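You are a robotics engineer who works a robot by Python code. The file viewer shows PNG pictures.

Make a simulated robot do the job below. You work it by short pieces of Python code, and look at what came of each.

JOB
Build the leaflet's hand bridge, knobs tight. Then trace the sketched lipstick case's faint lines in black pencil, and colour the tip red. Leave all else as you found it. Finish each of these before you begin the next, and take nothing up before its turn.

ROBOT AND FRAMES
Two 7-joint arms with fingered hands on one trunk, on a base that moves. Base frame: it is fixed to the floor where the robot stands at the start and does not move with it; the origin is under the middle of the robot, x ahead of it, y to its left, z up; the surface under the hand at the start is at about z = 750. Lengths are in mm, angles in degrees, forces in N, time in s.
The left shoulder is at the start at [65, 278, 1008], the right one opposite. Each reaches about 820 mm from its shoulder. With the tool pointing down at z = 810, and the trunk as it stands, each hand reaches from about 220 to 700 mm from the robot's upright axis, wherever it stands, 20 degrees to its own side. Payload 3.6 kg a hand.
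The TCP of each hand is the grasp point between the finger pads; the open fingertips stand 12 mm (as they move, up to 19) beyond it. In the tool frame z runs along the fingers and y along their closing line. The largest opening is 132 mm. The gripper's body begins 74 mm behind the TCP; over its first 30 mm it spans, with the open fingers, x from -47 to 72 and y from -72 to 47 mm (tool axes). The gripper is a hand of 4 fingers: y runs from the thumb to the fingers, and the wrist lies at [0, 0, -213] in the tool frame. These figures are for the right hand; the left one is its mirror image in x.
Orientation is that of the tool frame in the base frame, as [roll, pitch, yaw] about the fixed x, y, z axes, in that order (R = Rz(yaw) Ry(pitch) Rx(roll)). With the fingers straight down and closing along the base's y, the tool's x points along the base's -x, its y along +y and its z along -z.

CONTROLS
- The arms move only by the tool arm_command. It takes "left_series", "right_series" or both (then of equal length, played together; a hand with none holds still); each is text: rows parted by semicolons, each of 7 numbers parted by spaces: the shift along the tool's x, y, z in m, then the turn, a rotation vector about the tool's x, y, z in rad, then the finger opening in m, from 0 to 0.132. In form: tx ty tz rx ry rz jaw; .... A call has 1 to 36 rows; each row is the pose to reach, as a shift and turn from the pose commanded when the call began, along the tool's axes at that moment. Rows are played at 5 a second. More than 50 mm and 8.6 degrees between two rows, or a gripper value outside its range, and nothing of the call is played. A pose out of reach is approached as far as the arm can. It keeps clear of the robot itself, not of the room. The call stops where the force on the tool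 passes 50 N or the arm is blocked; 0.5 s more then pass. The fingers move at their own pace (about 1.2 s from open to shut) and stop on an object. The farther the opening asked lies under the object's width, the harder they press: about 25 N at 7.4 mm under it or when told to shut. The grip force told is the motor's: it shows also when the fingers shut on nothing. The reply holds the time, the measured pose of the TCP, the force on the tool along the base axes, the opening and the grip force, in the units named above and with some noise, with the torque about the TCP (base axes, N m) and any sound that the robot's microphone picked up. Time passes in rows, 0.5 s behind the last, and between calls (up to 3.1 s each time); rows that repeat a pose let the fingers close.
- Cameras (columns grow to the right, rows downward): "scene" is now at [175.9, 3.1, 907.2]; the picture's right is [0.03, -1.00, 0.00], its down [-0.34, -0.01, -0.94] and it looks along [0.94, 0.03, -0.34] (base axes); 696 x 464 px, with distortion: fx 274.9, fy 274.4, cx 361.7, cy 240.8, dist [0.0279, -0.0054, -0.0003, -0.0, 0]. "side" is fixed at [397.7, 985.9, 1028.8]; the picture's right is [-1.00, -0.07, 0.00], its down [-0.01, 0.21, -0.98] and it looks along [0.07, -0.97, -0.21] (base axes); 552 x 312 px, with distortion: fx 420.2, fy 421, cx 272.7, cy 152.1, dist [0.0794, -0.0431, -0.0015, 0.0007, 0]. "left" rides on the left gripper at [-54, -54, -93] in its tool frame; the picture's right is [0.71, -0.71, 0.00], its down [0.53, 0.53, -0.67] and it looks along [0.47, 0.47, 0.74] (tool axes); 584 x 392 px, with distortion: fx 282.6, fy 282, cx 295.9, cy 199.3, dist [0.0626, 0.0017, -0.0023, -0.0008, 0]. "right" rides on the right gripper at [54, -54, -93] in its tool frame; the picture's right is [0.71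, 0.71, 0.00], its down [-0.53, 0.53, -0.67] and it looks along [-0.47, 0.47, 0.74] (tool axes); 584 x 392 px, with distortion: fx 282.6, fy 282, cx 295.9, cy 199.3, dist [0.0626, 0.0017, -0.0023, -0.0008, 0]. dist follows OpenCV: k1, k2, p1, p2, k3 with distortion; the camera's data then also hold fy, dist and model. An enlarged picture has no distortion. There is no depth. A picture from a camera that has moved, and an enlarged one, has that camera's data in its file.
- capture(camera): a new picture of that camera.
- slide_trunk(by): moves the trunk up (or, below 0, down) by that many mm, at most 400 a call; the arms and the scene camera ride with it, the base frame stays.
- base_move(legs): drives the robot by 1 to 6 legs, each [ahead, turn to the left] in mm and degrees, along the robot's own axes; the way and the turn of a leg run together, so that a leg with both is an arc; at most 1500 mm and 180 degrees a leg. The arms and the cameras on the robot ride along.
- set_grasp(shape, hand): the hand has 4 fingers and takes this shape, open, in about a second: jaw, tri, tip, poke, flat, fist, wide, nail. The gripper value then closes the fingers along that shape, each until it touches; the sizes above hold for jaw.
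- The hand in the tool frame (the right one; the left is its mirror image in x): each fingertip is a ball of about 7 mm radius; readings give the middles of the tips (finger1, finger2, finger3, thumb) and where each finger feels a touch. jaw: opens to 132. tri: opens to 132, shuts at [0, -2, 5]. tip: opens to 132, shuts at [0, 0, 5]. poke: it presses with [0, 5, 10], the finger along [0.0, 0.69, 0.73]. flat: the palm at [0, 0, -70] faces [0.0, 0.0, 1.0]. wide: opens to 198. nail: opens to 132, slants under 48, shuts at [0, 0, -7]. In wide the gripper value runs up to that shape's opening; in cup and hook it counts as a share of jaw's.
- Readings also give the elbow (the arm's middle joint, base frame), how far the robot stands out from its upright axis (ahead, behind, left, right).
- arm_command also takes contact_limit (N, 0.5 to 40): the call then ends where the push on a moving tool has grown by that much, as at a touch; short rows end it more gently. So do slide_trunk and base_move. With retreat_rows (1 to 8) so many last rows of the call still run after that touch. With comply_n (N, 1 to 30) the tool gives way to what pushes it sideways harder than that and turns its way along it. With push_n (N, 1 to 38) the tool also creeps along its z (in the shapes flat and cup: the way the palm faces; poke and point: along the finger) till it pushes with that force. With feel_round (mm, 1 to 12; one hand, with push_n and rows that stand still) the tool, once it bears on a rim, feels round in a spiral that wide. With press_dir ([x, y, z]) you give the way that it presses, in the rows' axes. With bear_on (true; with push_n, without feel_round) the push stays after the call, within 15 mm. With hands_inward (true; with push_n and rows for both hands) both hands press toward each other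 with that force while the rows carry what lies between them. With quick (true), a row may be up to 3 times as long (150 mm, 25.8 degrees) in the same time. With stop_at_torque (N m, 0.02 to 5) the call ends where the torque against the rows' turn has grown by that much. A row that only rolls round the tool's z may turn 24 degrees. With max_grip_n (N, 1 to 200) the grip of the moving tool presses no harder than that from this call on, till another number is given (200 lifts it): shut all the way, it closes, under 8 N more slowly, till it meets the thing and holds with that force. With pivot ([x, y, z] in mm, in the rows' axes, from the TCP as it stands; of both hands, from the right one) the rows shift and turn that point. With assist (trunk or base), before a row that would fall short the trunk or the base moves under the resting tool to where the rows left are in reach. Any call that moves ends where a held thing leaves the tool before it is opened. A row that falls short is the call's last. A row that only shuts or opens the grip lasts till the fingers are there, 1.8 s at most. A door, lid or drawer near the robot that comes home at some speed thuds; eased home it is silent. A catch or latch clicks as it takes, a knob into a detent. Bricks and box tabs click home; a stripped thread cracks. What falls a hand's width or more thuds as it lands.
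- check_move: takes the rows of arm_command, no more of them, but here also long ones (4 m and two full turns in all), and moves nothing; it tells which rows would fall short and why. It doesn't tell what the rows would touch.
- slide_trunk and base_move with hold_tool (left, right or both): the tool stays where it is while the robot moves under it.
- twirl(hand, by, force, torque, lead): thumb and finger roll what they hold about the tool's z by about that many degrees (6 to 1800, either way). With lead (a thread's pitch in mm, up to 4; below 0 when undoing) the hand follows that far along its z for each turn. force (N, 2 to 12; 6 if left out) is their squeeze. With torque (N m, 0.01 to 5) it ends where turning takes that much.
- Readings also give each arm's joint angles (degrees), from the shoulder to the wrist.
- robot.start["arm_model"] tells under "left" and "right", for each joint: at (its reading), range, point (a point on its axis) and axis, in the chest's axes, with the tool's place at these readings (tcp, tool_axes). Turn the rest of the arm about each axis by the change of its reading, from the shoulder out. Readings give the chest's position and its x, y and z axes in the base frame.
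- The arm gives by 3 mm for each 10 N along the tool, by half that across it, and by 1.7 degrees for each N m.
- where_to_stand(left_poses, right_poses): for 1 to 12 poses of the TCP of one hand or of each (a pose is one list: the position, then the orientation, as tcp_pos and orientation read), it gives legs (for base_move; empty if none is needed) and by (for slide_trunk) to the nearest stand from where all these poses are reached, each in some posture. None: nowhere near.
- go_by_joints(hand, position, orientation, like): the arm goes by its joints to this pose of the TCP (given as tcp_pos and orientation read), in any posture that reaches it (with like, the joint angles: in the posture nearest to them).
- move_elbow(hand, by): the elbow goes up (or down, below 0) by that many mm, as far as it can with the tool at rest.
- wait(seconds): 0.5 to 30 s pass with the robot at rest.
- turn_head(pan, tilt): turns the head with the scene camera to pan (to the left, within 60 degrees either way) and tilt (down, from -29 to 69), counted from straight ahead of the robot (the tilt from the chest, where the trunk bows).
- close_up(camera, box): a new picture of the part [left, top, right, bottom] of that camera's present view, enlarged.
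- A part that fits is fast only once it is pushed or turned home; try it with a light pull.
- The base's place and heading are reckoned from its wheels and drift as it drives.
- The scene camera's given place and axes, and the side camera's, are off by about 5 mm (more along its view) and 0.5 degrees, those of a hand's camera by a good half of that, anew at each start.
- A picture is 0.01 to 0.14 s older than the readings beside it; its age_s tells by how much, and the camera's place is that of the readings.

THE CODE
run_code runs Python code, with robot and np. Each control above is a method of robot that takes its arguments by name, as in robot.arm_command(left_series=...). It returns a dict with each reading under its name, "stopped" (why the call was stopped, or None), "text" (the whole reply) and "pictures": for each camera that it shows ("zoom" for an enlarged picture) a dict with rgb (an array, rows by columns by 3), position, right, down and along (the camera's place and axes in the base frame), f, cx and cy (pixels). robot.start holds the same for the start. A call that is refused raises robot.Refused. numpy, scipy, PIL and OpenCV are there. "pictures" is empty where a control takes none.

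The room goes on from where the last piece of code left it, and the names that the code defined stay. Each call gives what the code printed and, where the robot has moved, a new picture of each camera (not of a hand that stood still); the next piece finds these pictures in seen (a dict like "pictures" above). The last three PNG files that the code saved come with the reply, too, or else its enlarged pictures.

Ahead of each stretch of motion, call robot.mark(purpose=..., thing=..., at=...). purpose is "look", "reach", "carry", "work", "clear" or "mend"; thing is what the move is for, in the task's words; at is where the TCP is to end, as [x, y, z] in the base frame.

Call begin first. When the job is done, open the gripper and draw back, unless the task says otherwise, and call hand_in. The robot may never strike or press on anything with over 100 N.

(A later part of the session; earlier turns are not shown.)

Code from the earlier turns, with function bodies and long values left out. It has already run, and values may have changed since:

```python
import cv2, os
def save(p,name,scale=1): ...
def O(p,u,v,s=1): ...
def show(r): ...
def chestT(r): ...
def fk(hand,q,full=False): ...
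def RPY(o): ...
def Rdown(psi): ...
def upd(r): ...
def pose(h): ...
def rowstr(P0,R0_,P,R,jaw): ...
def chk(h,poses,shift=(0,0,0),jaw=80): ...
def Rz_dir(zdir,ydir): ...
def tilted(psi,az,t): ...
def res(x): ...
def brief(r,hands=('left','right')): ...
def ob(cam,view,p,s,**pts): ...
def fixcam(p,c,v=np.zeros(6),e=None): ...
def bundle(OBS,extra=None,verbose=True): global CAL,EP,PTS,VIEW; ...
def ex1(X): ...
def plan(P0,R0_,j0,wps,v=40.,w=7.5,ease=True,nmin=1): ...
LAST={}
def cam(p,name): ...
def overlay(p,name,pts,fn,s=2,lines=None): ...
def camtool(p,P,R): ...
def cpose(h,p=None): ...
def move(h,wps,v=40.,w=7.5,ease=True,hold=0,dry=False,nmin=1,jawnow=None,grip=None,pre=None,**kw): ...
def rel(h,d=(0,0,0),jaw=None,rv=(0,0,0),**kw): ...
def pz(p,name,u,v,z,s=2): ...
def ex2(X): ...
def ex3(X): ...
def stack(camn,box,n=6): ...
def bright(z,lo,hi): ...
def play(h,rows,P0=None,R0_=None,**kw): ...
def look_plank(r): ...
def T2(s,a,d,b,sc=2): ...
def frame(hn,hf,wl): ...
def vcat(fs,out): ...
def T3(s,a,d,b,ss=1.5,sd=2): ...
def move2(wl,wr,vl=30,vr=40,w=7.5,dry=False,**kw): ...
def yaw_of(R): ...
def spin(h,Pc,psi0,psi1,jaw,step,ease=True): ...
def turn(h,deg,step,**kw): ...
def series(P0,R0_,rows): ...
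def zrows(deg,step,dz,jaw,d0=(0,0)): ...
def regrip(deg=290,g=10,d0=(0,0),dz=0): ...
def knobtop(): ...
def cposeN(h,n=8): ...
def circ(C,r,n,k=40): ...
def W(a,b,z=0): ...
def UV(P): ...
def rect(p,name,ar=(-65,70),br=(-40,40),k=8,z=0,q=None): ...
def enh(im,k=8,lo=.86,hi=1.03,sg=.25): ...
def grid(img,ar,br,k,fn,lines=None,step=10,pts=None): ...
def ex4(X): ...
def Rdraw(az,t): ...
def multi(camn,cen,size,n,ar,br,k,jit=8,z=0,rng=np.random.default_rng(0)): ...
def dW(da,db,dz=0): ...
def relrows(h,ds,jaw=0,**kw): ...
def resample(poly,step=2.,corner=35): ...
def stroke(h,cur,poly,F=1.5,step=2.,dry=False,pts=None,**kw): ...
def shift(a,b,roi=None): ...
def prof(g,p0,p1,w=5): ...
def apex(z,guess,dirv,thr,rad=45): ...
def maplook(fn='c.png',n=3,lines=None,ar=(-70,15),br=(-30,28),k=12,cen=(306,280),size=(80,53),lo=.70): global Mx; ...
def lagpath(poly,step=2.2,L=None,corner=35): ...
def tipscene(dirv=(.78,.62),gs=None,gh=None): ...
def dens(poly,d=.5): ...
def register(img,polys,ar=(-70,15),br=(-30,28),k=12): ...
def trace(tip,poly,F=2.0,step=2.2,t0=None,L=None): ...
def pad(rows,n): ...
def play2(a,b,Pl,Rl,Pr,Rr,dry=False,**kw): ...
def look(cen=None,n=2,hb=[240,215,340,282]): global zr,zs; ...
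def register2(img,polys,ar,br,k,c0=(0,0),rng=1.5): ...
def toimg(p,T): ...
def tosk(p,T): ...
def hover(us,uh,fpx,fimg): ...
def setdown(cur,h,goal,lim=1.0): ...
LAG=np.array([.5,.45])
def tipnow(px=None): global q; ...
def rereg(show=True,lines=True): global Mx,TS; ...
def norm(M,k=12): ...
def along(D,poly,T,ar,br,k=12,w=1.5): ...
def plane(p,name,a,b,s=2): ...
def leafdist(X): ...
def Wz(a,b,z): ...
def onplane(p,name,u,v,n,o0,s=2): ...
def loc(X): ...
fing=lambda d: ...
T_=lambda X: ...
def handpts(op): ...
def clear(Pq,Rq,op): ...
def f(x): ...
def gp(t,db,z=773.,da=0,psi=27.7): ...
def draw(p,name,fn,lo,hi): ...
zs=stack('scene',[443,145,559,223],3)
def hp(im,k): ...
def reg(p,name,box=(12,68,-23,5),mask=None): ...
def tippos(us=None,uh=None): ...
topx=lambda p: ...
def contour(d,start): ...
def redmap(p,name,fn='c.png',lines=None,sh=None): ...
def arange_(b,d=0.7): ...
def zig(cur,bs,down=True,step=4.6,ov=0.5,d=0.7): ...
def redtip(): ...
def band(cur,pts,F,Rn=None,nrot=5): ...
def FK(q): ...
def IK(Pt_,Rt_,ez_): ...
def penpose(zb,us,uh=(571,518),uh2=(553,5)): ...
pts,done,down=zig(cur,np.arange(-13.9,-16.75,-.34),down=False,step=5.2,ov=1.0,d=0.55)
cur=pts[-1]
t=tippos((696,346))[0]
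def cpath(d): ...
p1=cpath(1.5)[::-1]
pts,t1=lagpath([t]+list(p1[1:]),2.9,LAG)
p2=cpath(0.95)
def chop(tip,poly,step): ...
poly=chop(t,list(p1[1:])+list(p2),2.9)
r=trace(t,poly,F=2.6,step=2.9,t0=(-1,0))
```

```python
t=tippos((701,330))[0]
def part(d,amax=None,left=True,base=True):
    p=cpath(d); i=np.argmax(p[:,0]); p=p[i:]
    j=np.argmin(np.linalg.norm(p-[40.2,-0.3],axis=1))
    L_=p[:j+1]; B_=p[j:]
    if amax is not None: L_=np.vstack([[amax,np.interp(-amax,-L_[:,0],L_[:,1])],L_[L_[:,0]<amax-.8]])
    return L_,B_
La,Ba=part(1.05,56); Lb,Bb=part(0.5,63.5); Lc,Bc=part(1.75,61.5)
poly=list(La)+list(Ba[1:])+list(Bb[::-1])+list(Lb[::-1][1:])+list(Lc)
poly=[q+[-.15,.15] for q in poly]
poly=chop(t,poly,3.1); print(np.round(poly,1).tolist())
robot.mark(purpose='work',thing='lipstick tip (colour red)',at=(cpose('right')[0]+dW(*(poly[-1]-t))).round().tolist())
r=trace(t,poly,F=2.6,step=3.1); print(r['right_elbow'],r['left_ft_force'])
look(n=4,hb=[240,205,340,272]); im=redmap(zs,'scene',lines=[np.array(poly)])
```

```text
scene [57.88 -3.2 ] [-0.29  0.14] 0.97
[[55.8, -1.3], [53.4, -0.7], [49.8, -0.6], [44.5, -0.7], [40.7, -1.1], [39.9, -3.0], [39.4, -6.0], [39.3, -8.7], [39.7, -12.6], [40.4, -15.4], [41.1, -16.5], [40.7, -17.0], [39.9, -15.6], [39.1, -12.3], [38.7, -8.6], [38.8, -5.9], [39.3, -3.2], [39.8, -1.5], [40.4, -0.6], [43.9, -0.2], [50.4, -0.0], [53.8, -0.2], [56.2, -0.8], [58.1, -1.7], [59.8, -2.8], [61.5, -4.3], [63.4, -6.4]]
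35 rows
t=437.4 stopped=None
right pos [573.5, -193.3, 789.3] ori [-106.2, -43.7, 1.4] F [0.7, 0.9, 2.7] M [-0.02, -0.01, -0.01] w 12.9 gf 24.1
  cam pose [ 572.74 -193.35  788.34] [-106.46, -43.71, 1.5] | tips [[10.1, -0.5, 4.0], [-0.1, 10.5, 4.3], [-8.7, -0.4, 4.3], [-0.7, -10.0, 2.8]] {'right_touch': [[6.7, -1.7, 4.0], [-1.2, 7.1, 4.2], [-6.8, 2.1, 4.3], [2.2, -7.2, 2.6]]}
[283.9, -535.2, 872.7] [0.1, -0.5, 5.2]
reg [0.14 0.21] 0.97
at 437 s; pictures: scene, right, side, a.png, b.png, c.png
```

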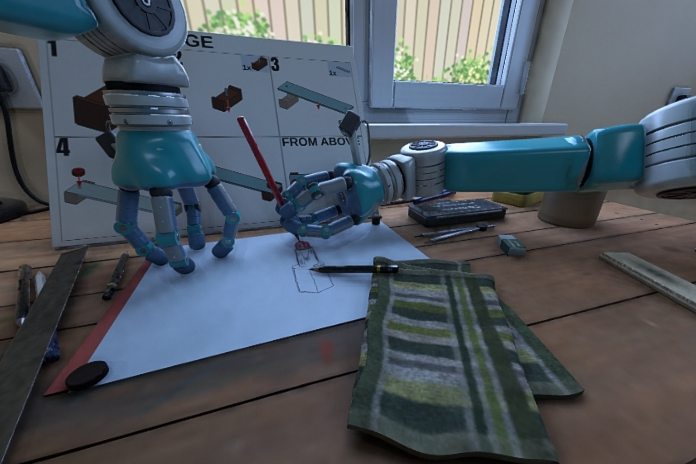

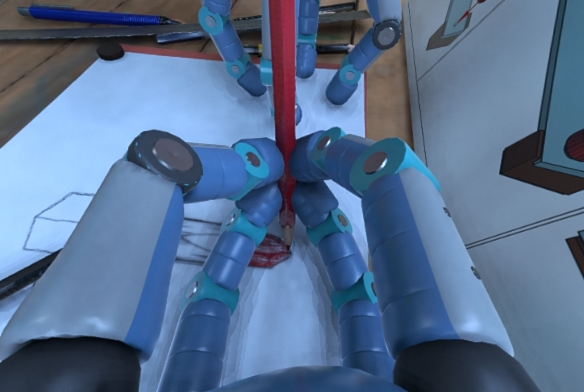

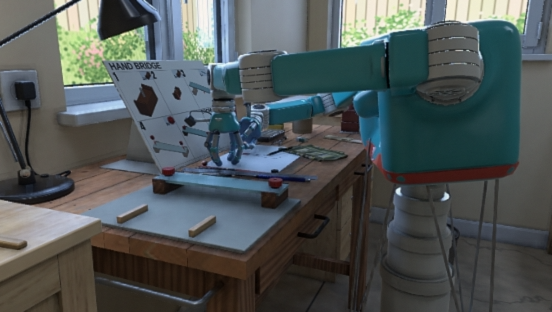

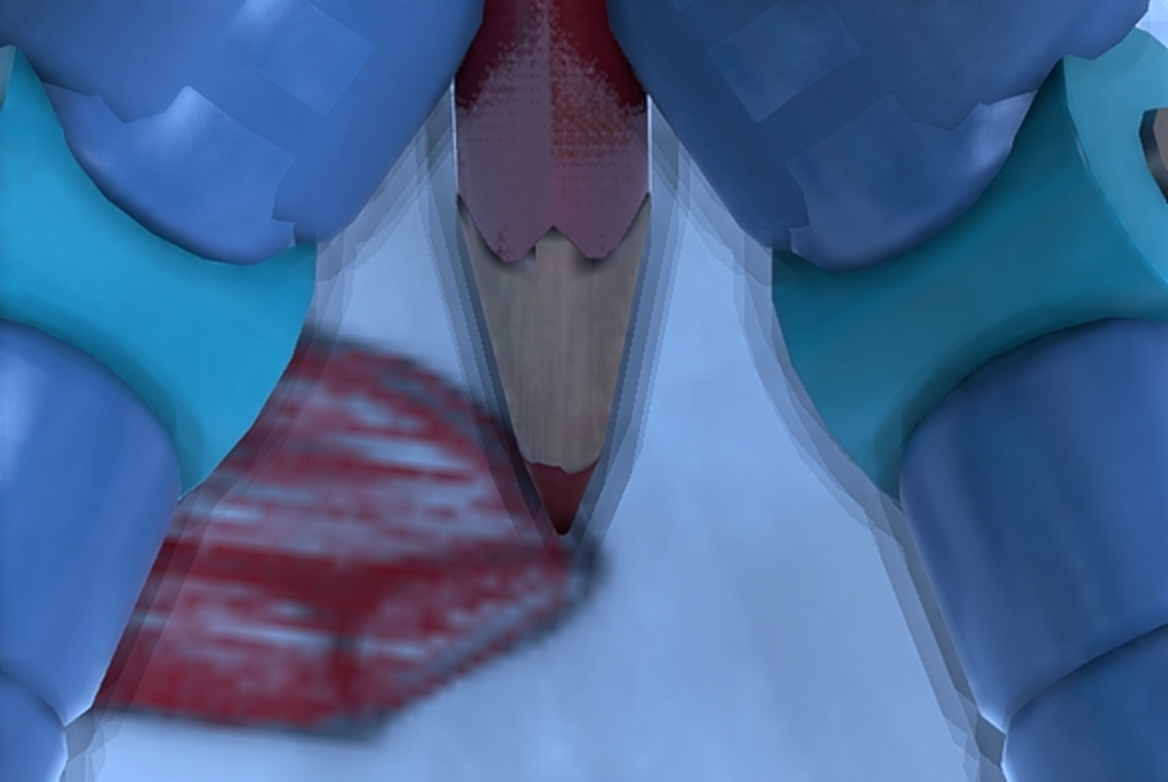

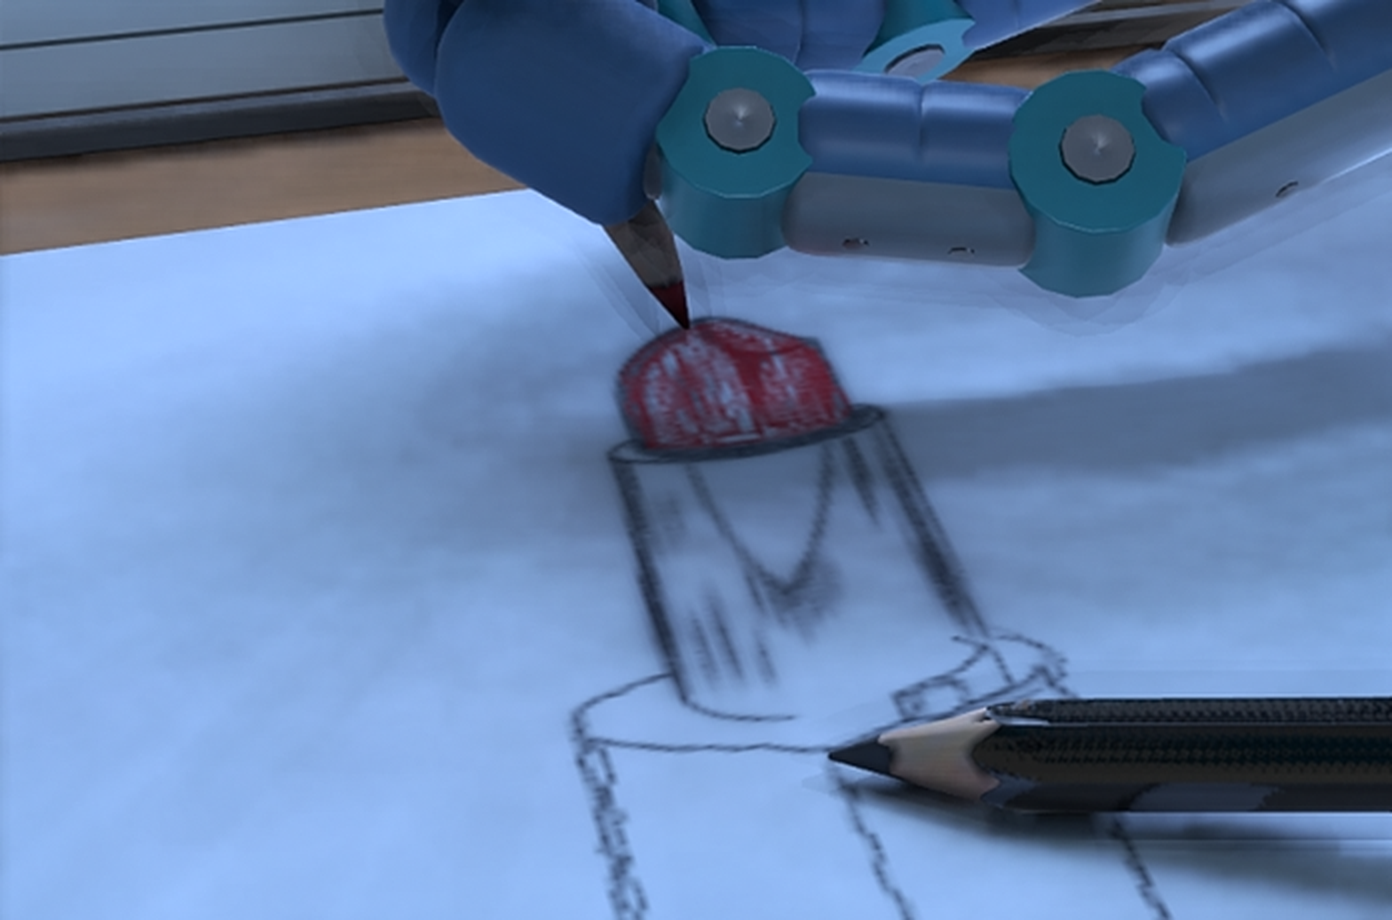

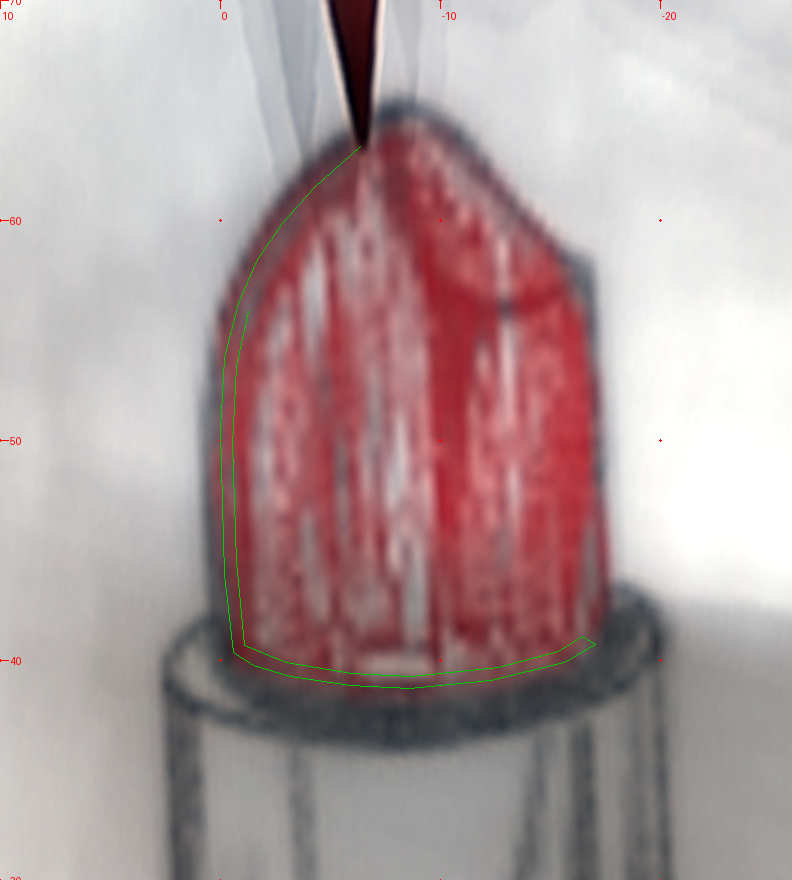

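```python
t=tippos((688,329))[0]
cur=t+np.array([.3,-.3])
pre=[np.array(q) for q in [(61.4,-5.2),(59.2,-3.5),(56.5,-2.3),(53,-1.6),(48.5,-1.5),(44,-1.6),(39.8,-1.8)]]
def zig2(cur,bs,down,n0=0,step=4.8,ov=1.0,d=0.6):
    pts=[];a=cur[0];done=[]
    for b in bs:
        lo,hi=arange_(b,d); e=lo-ov if down else hi+ov; n=max(2,int(np.ceil(abs(e-a)/step)))
        if n0+len(pts)+n>36: break
        pts+=[np.array([x,b]) for x in np.linspace(a,e,n+1)[1:]]; a=e; down=not down; done.append(b)
    pts[-1]=pts[-1]+([-.9,0] if down else [.9,0])
    return pts,done,down
pts,done,down=zig2(pre[-1],np.arange(-1.8,-10,-.36),False,len(pre)); pts=pre+pts; print(len(pts),np.round(done,2),down)
robot.mark(purpose='work',thing='lipstick tip (colour red)',at=(cpose('right')[0]+dW(*(pts[-1]-cur))).round().tolist())
r=band(cur,pts,2.8); cur=pts[-1]
look(n=4,hb=[240,205,340,272]); im=redmap(zs,'scene'); print(cur)
```

```text
scene [63.19 -6.58] [0.14 0.21] 0.97
36 [-1.8  -2.16 -2.52 -2.88 -3.24 -3.6 ] False
t=445.1 stopped=None
right pos [551.1, -182.4, 789.7] ori [-106.2, -43.8, 1.5] F [0.3, 0.6, 2.3] M [-0.04, 0.0, 0.02] w 13.0 gf 24.0
  cam pose [ 551.   -181.69  789.7 ] [-106.42, -43.79, 1.53] | tips [[10.1, -0.5, 4.0], [-0.1, 10.5, 4.3], [-8.7, -0.4, 4.3], [0.5, -9.2, 2.8]] {'right_touch': [[7.5, -1.6, 3.5], [-2.1, 8.0, 3.9], [-7.1, 1.5, 4.0], [1.6, -6.9, 2.1]]}
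[272.9, -541.0, 870.1] [27.3, 62.4, -34.3, 105.7, 139.9, -42.9, 51.6] [0.7, 0.9, 6.0] 6
reg [0.14 0.36] 0.96
[39.4 -3.6]
at 445 s; pictures: scene, right, side, a.png, b.png, c.png
```

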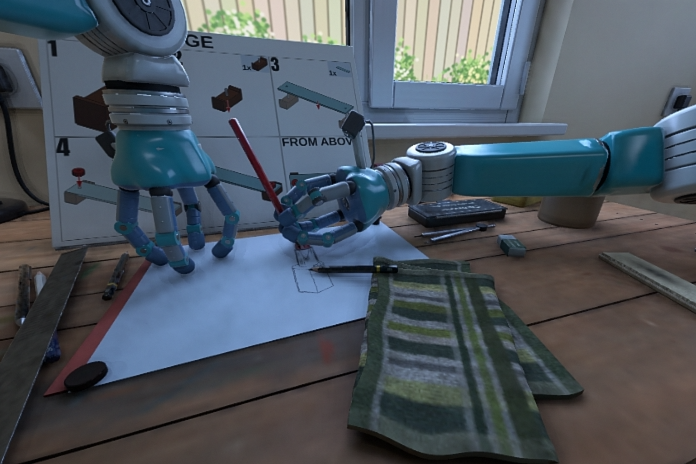

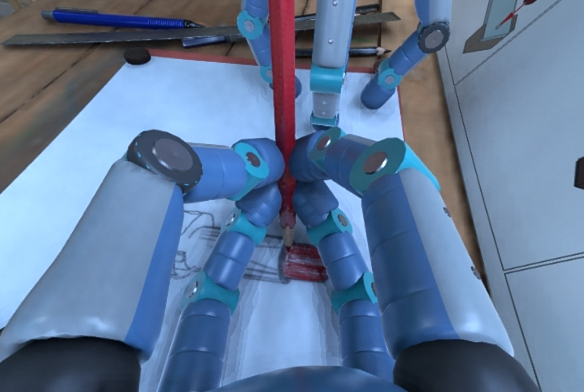

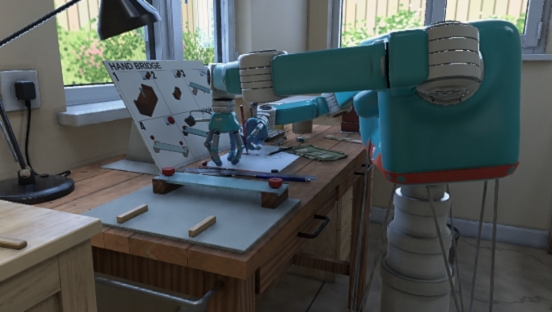

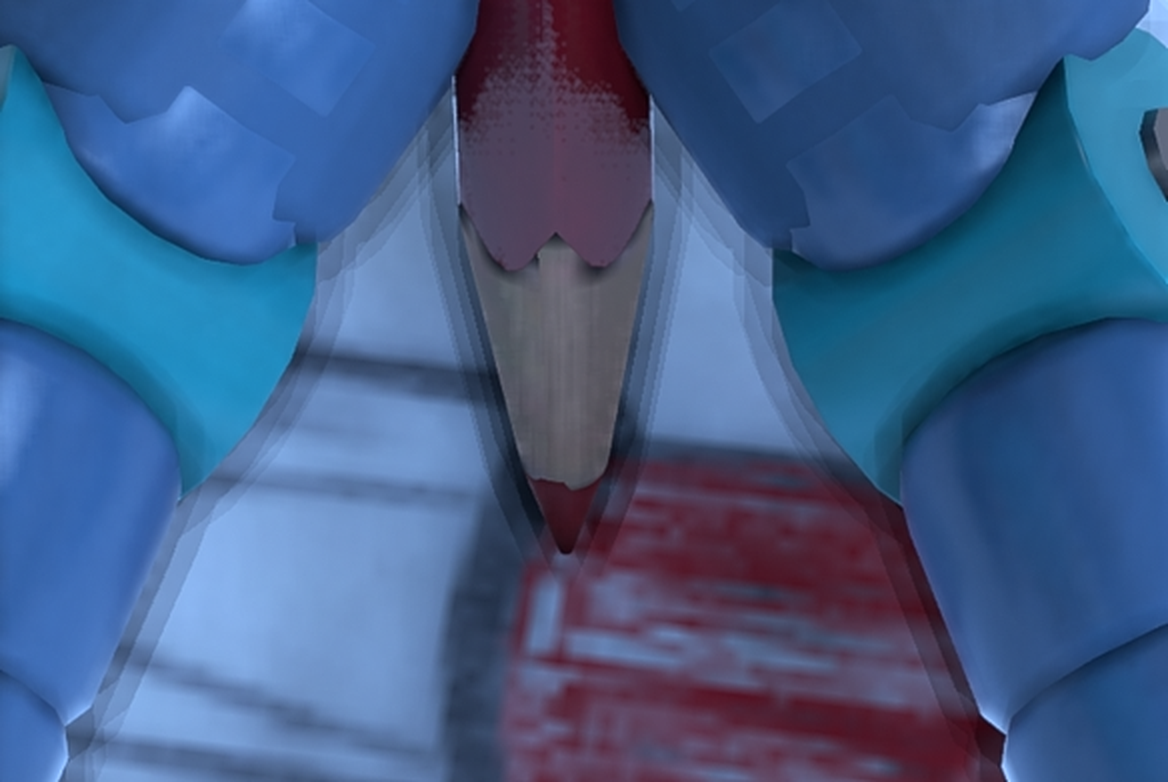

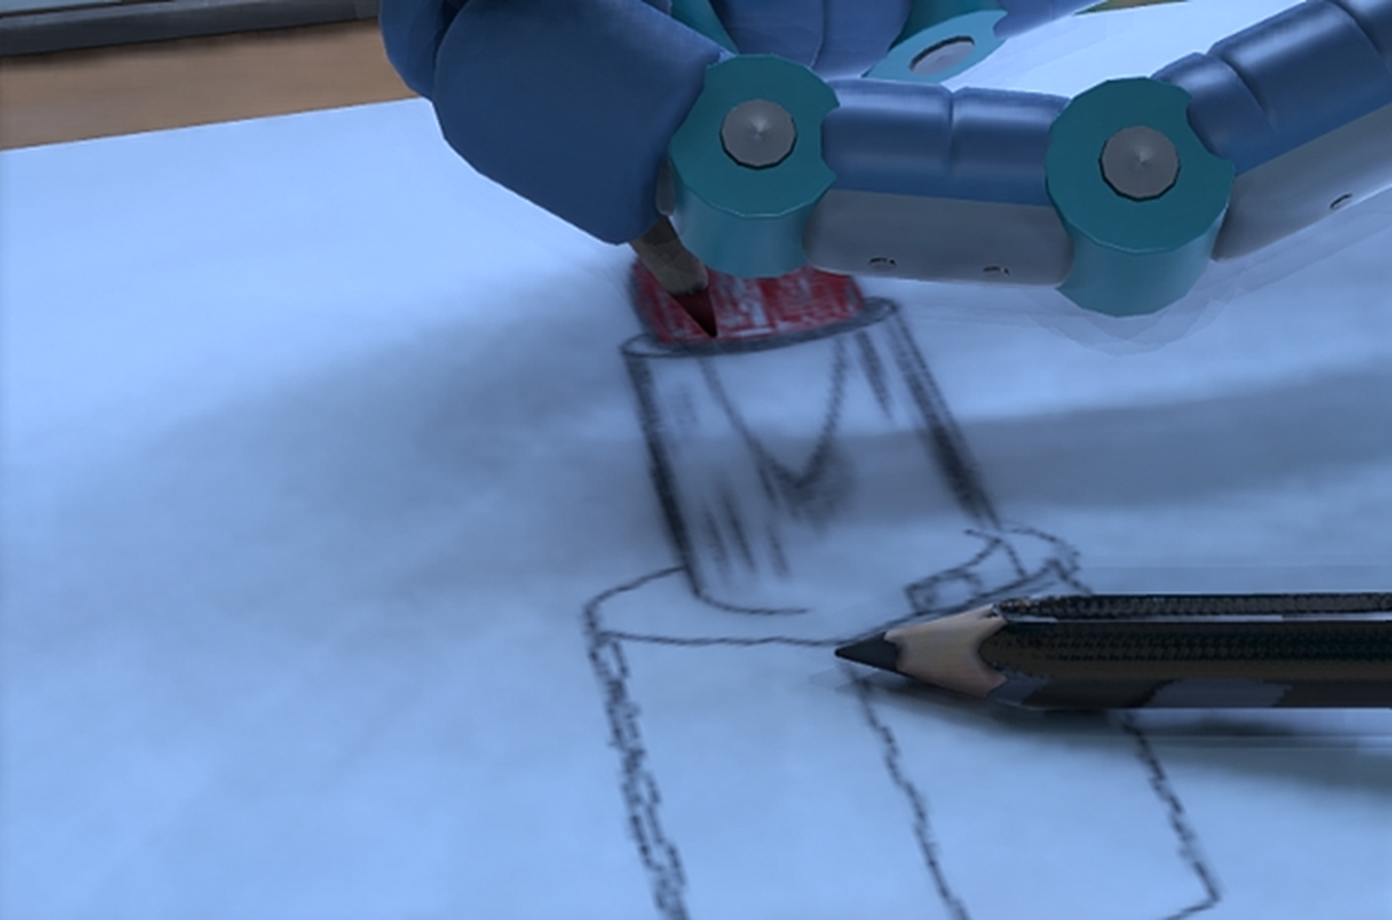

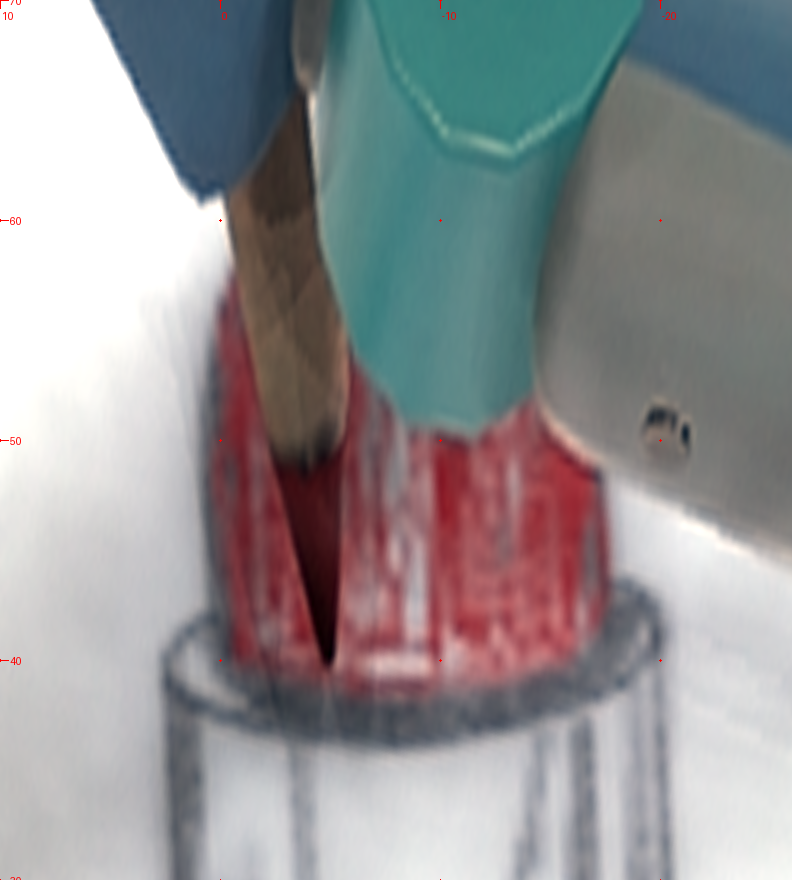

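```python
t=tippos((714,338))[0]
cur=np.array([39.2,-4.75])
pts,done,down=zig2(cur,np.arange(-4.9,-10,-.3),False,0,step=5.2,ov=1.2); print(len(pts),np.round(done,2),down)
robot.mark(purpose='work',thing='lipstick tip (colour red)',at=(cpose('right')[0]+dW(*(pts[-1]-cur))).round().tolist())
r=band(cur,pts,2.6); cur=pts[-1]
look(n=4,hb=[240,205,340,272]); im=redmap(zs,'scene'); print(cur)
```

```text
scene [39.5  -4.89] [0.14 0.36] 0.96
32 [-4.9 -5.2 -5.5 -5.8 -6.1 -6.4] False
t=451.9 stopped=None
right pos [551.0, -184.6, 775.4] ori [-106.9, -43.7, 2.0] F [2.0, -0.5, 2.5] M [-0.28, 0.05, 0.15] w 0.0 gf 23.5
  cam pose [ 549.89 -183.95  774.22] [-106.91, -43.68, 1.99] | tips [[4.7, -0.4, 6.1], [-0.2, 5.7, 6.3], [-3.3, -0.3, 4.7], [-0.3, -5.1, 4.9]] {}
[269.7, -535.5, 856.8] [26.0, 60.6, -33.5, 104.2, 137.9, -44.4, 51.2] [-0.5, -0.1, 6.2] 6
reg [-6.57  5.36] 0.57
[38.77 -6.4 ]
at 452 s; pictures: scene, right, side, a.png, b.png, c.png
```

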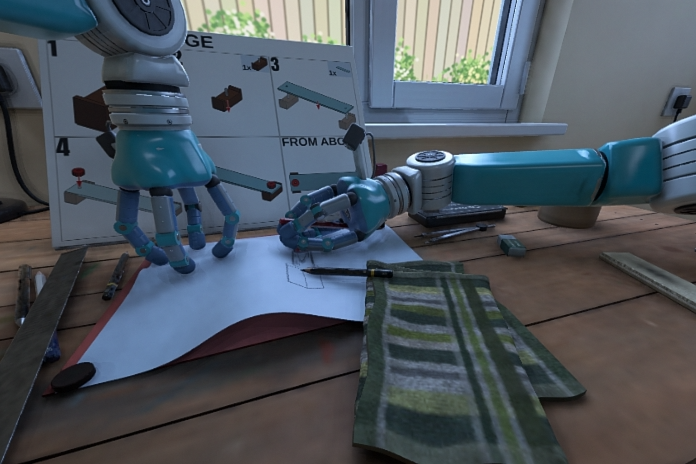

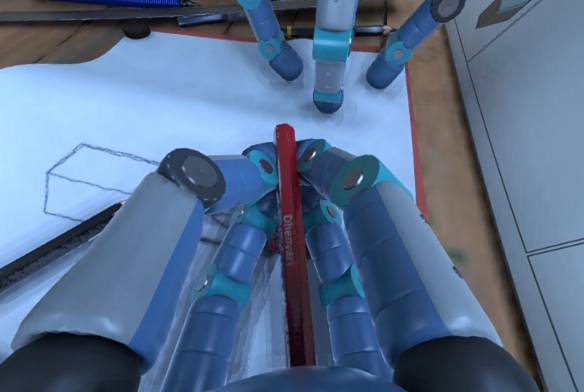

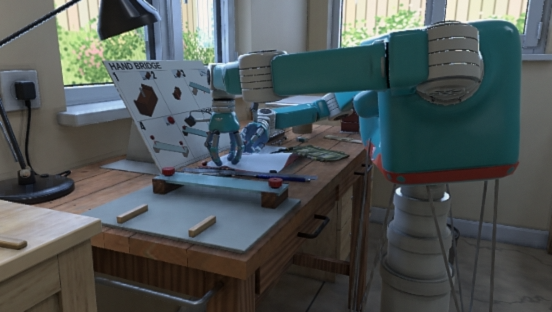

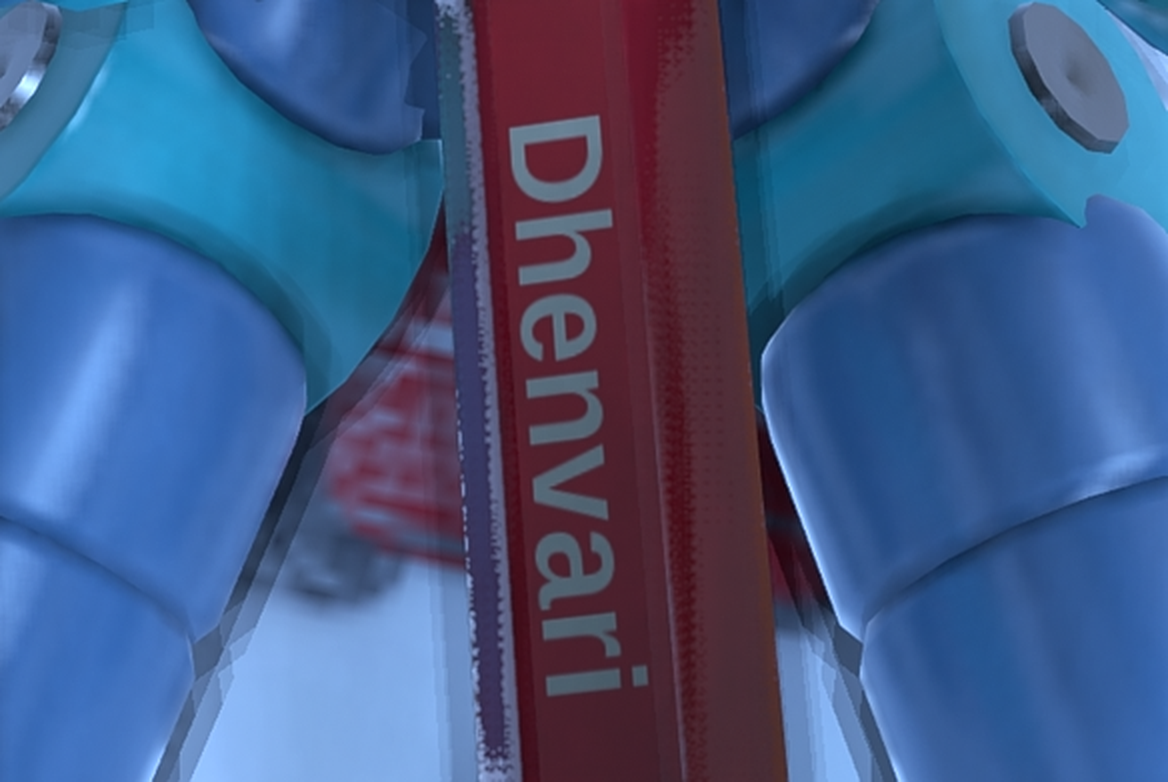

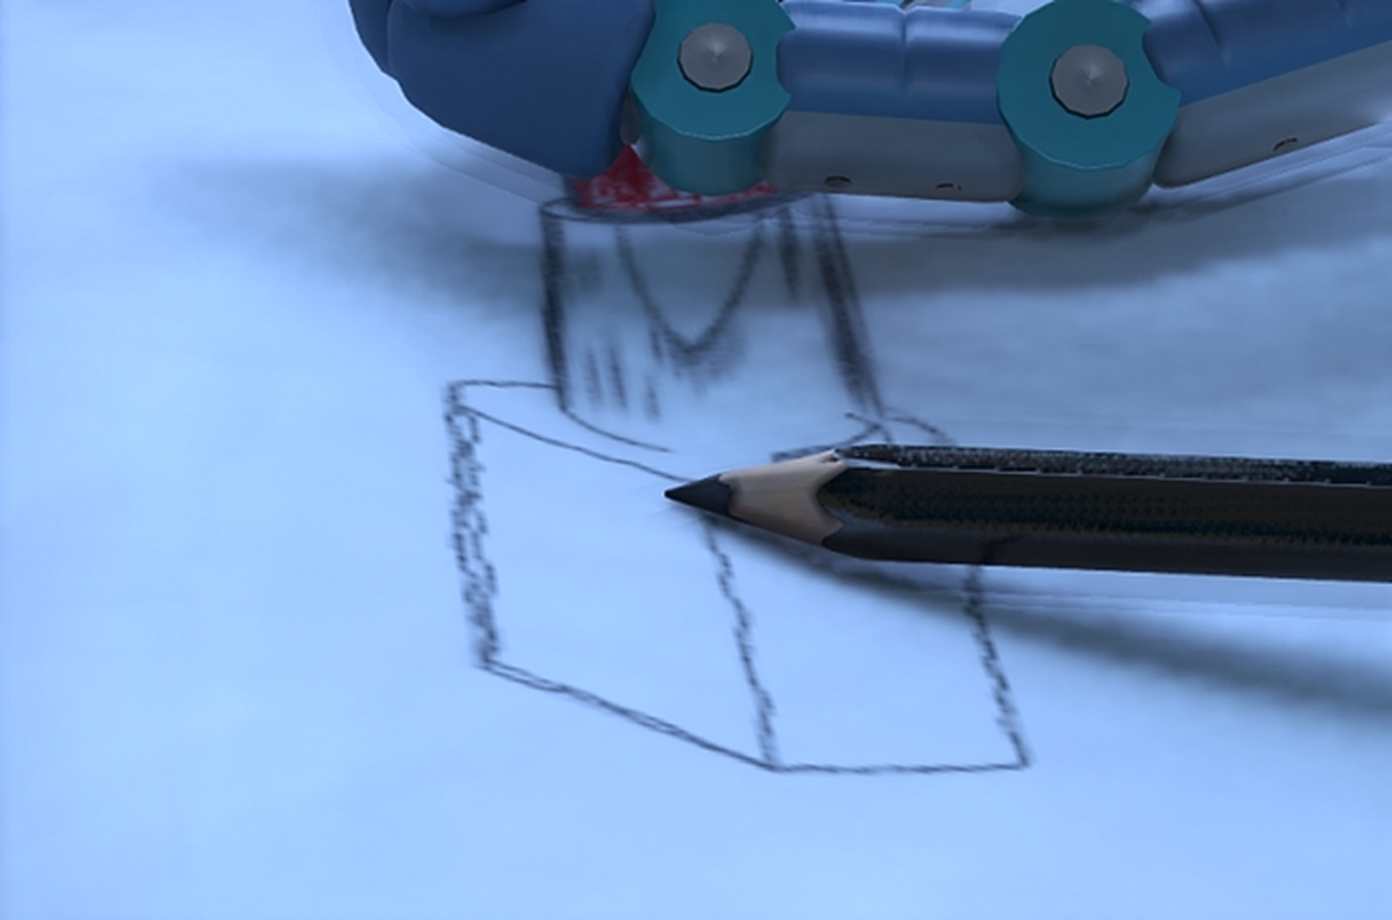

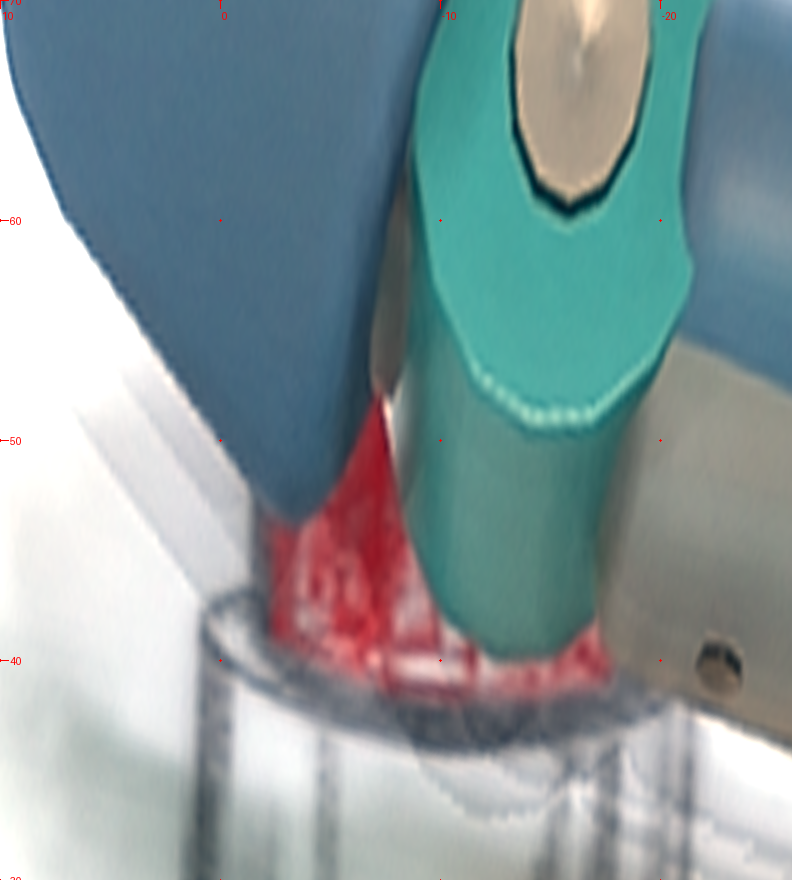

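```python
print(LAST['r']['text'])
za=stack('scene',[260,150,460,283],2); save(bright(za,0,170),'a.png',2)
zr=stack('right',[140,90,450,392],2); save(bright(zr,0,200),'b.png',2)
zd=stack('side',[215,105,335,185],3); save(bright(zd,0,170),'c.png',2)
```

```text
clock: 451.9
left_tcp_pos: [597.1, -83.7, 766.0]
left_orientation: [180.0, -0.1, -110.2]
left_ft_force: [-0.5, -0.1, 6.2]
left_still pressing with: 6
left_moment: [0.03, -0.02, -0.03]
left_gripper_width: 40.4
left_gripper_force: 0.1
left_shape: jaw
left_fingertips: [[-27.3, 0.1, 4.8], [0.1, 25.9, 4.7], [27.2, -0.2, 5.2], [-0.6, -26.4, 5.1]]
left_joint angles: [94.4, 4.8, -72.3, 56.0, -95.5, 87.9, 49.1]
left_elbow: [469.0, 176.0, 992.7]
right_tcp_pos: [551.0, -184.6, 775.4]
right_orientation: [-106.9, -43.7, 2.0]
right_ft_force: [2.0, -0.5, 2.5]
right_moment: [-0.28, 0.05, 0.15]
right_gripper_width: 0.0
right_gripper_force: 23.5
right_shape: jaw
right_fingertips: [[4.7, -0.4, 6.1], [-0.2, 5.7, 6.3], [-3.3, -0.3, 4.7], [-0.3, -5.1, 4.9]]
right_joint angles: [26.0, 60.6, -33.5, 104.2, 137.9, -44.4, 51.2]
right_elbow: [269.7, -535.5, 856.8]
right joints allow a turn about the tool's z of: [140.0, -240.0]
trunk travel left (down, up): [-282.0, 393.0]
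robot x, y, heading: [105.8, 0.9, -0.4]
stands out: [587.0, 255.0, 354.0, 612.0]
chest position: [130.0, -0.8, 1005.6]
chest axes: [[0.994, -0.0011, -0.1096], [0.0011, 1.0, -0.0001], [0.1096, -0.0001, 0.994]]
head pan, tilt: [-38.0, 24.0]
at 456 s; pictures: a.png, b.png, c.png
```

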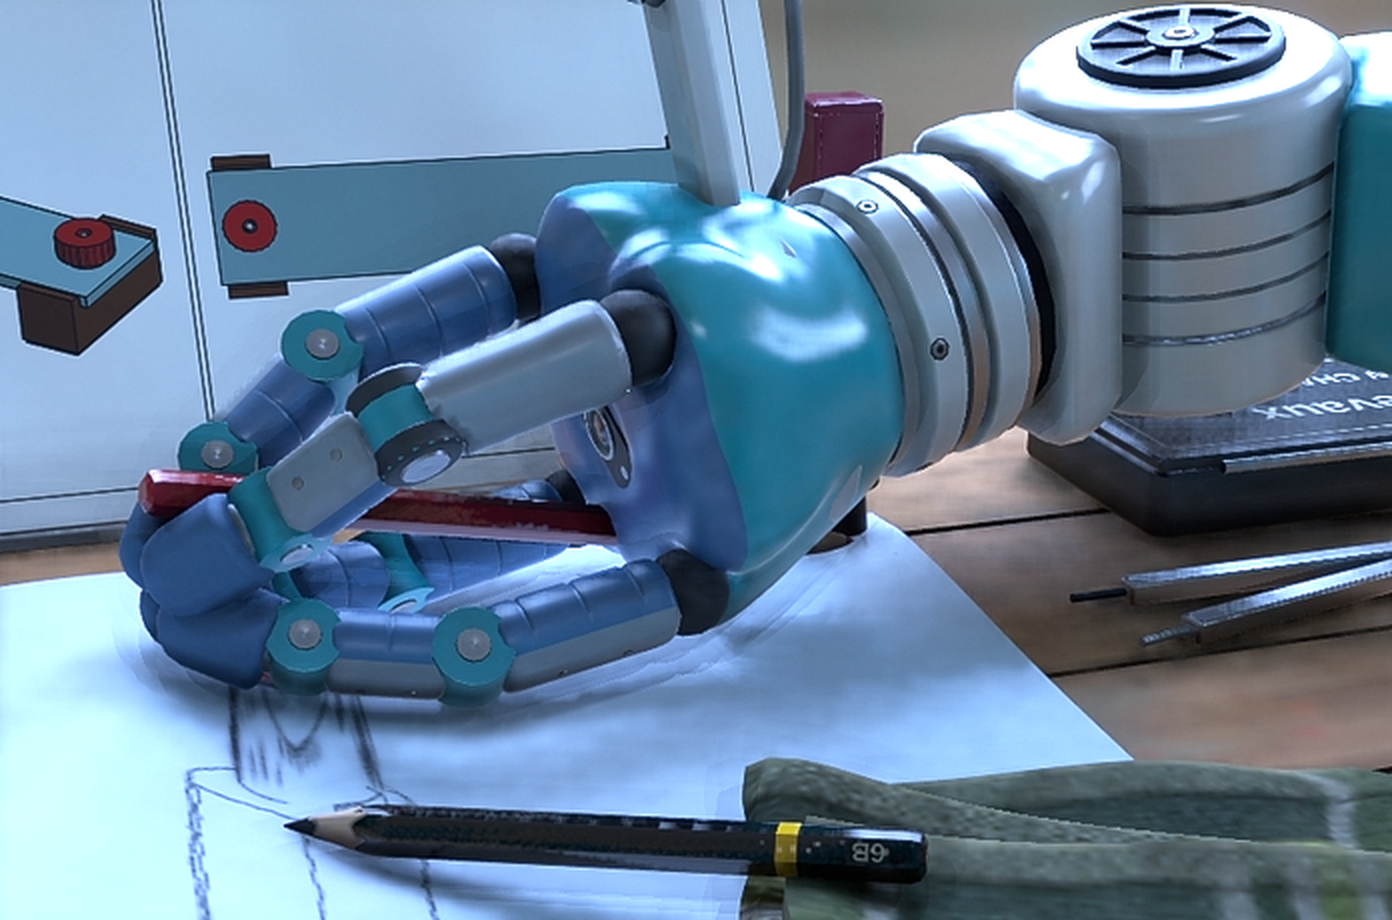

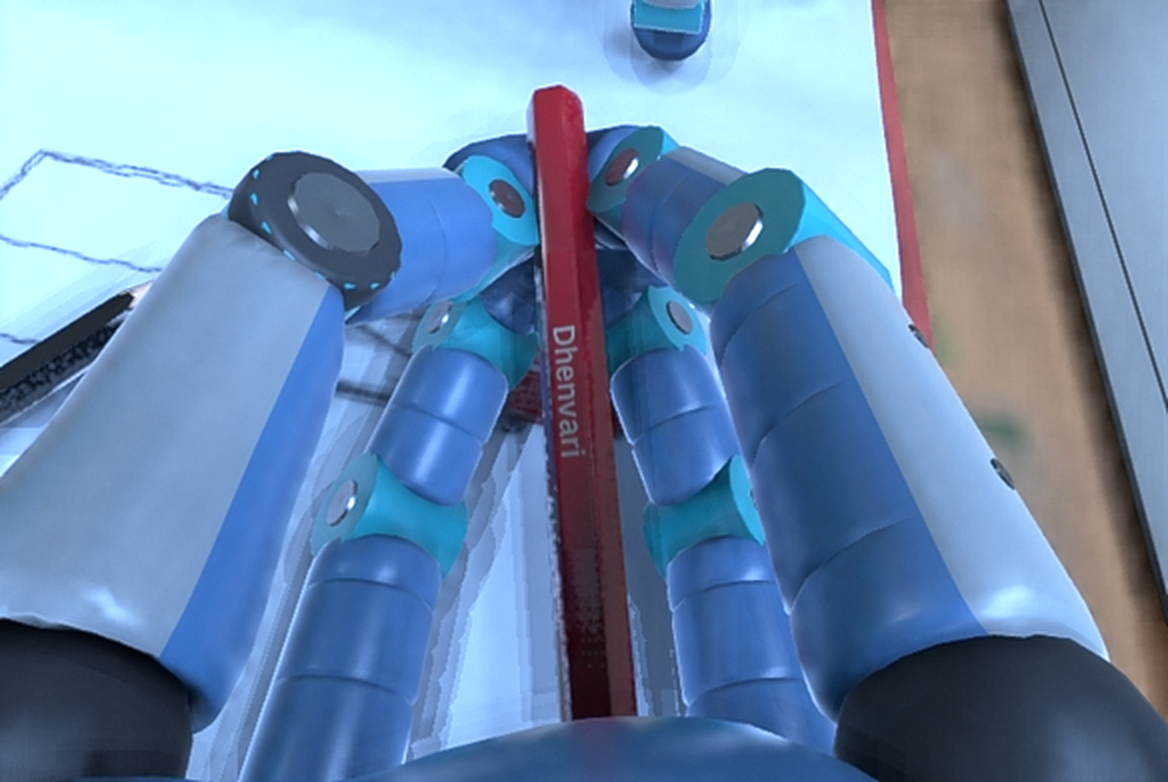

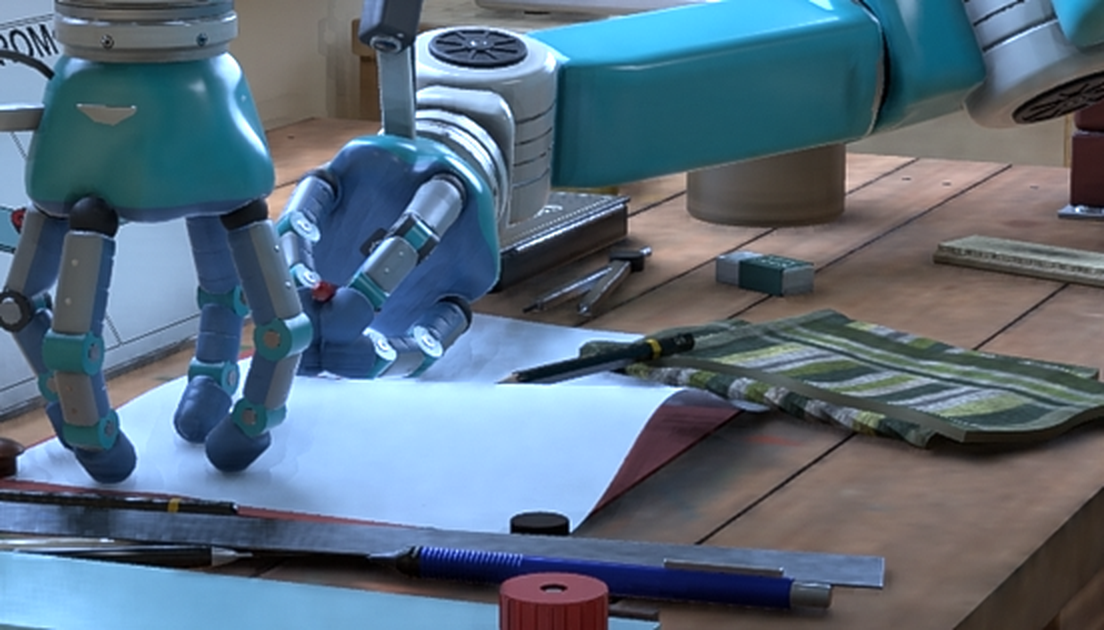

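```python
P,R=cpose('right')
robot.mark(purpose='mend',thing='red pencil',at=(P+[0,0,9]).round().tolist())
r=play('right',[(P+[0,0,3],R,0),(P+[0,0,7],R,0),(P+[0,0,9],R,20),(P+[0,0,9],R,20)],P,R)
print(r['text'][-300:])
za=stack('scene',[260,150,460,283],2); save(bright(za,0,170),'a.png',2)
zr=stack('right',[140,90,450,392],2); save(bright(zr,0,200),'b.png',2)
```

```text
t=457.7 stopped=None
right pos [551.4, -182.9, 782.8] ori [-106.4, -43.8, 1.4] F [-0.3, 0.1, -0.5] M [0.02, 0.01, 0.02] w 19.3 gf 0.0
  cam pose [ 549.74 -182.1   783.45] [-106.35, -43.73, 1.52] | tips [[16.0, 0.0, 4.6], [0.4, 16.5, 5.3], [-16.5, 0.4, 5.4], [0.5, -17.5, 5.6]] {}
of: [140.0, -240.0]
trunk travel left (down, up): [-282.0, 393.0]
robot x, y, heading: [105.8, 0.9, -0.4]
stands out: [587.0, 255.0, 354.0, 614.0]
chest position: [130.1, -0.9, 1005.6]
chest axes: [[0.994, -0.0011, -0.1097], [0.0011, 1.0, 0.0], [0.1097, -0.0001, 0.994]]
head pan, tilt: [-38.0, 24.0]
at 458 s; pictures: scene, right, side, a.png, b.png
```

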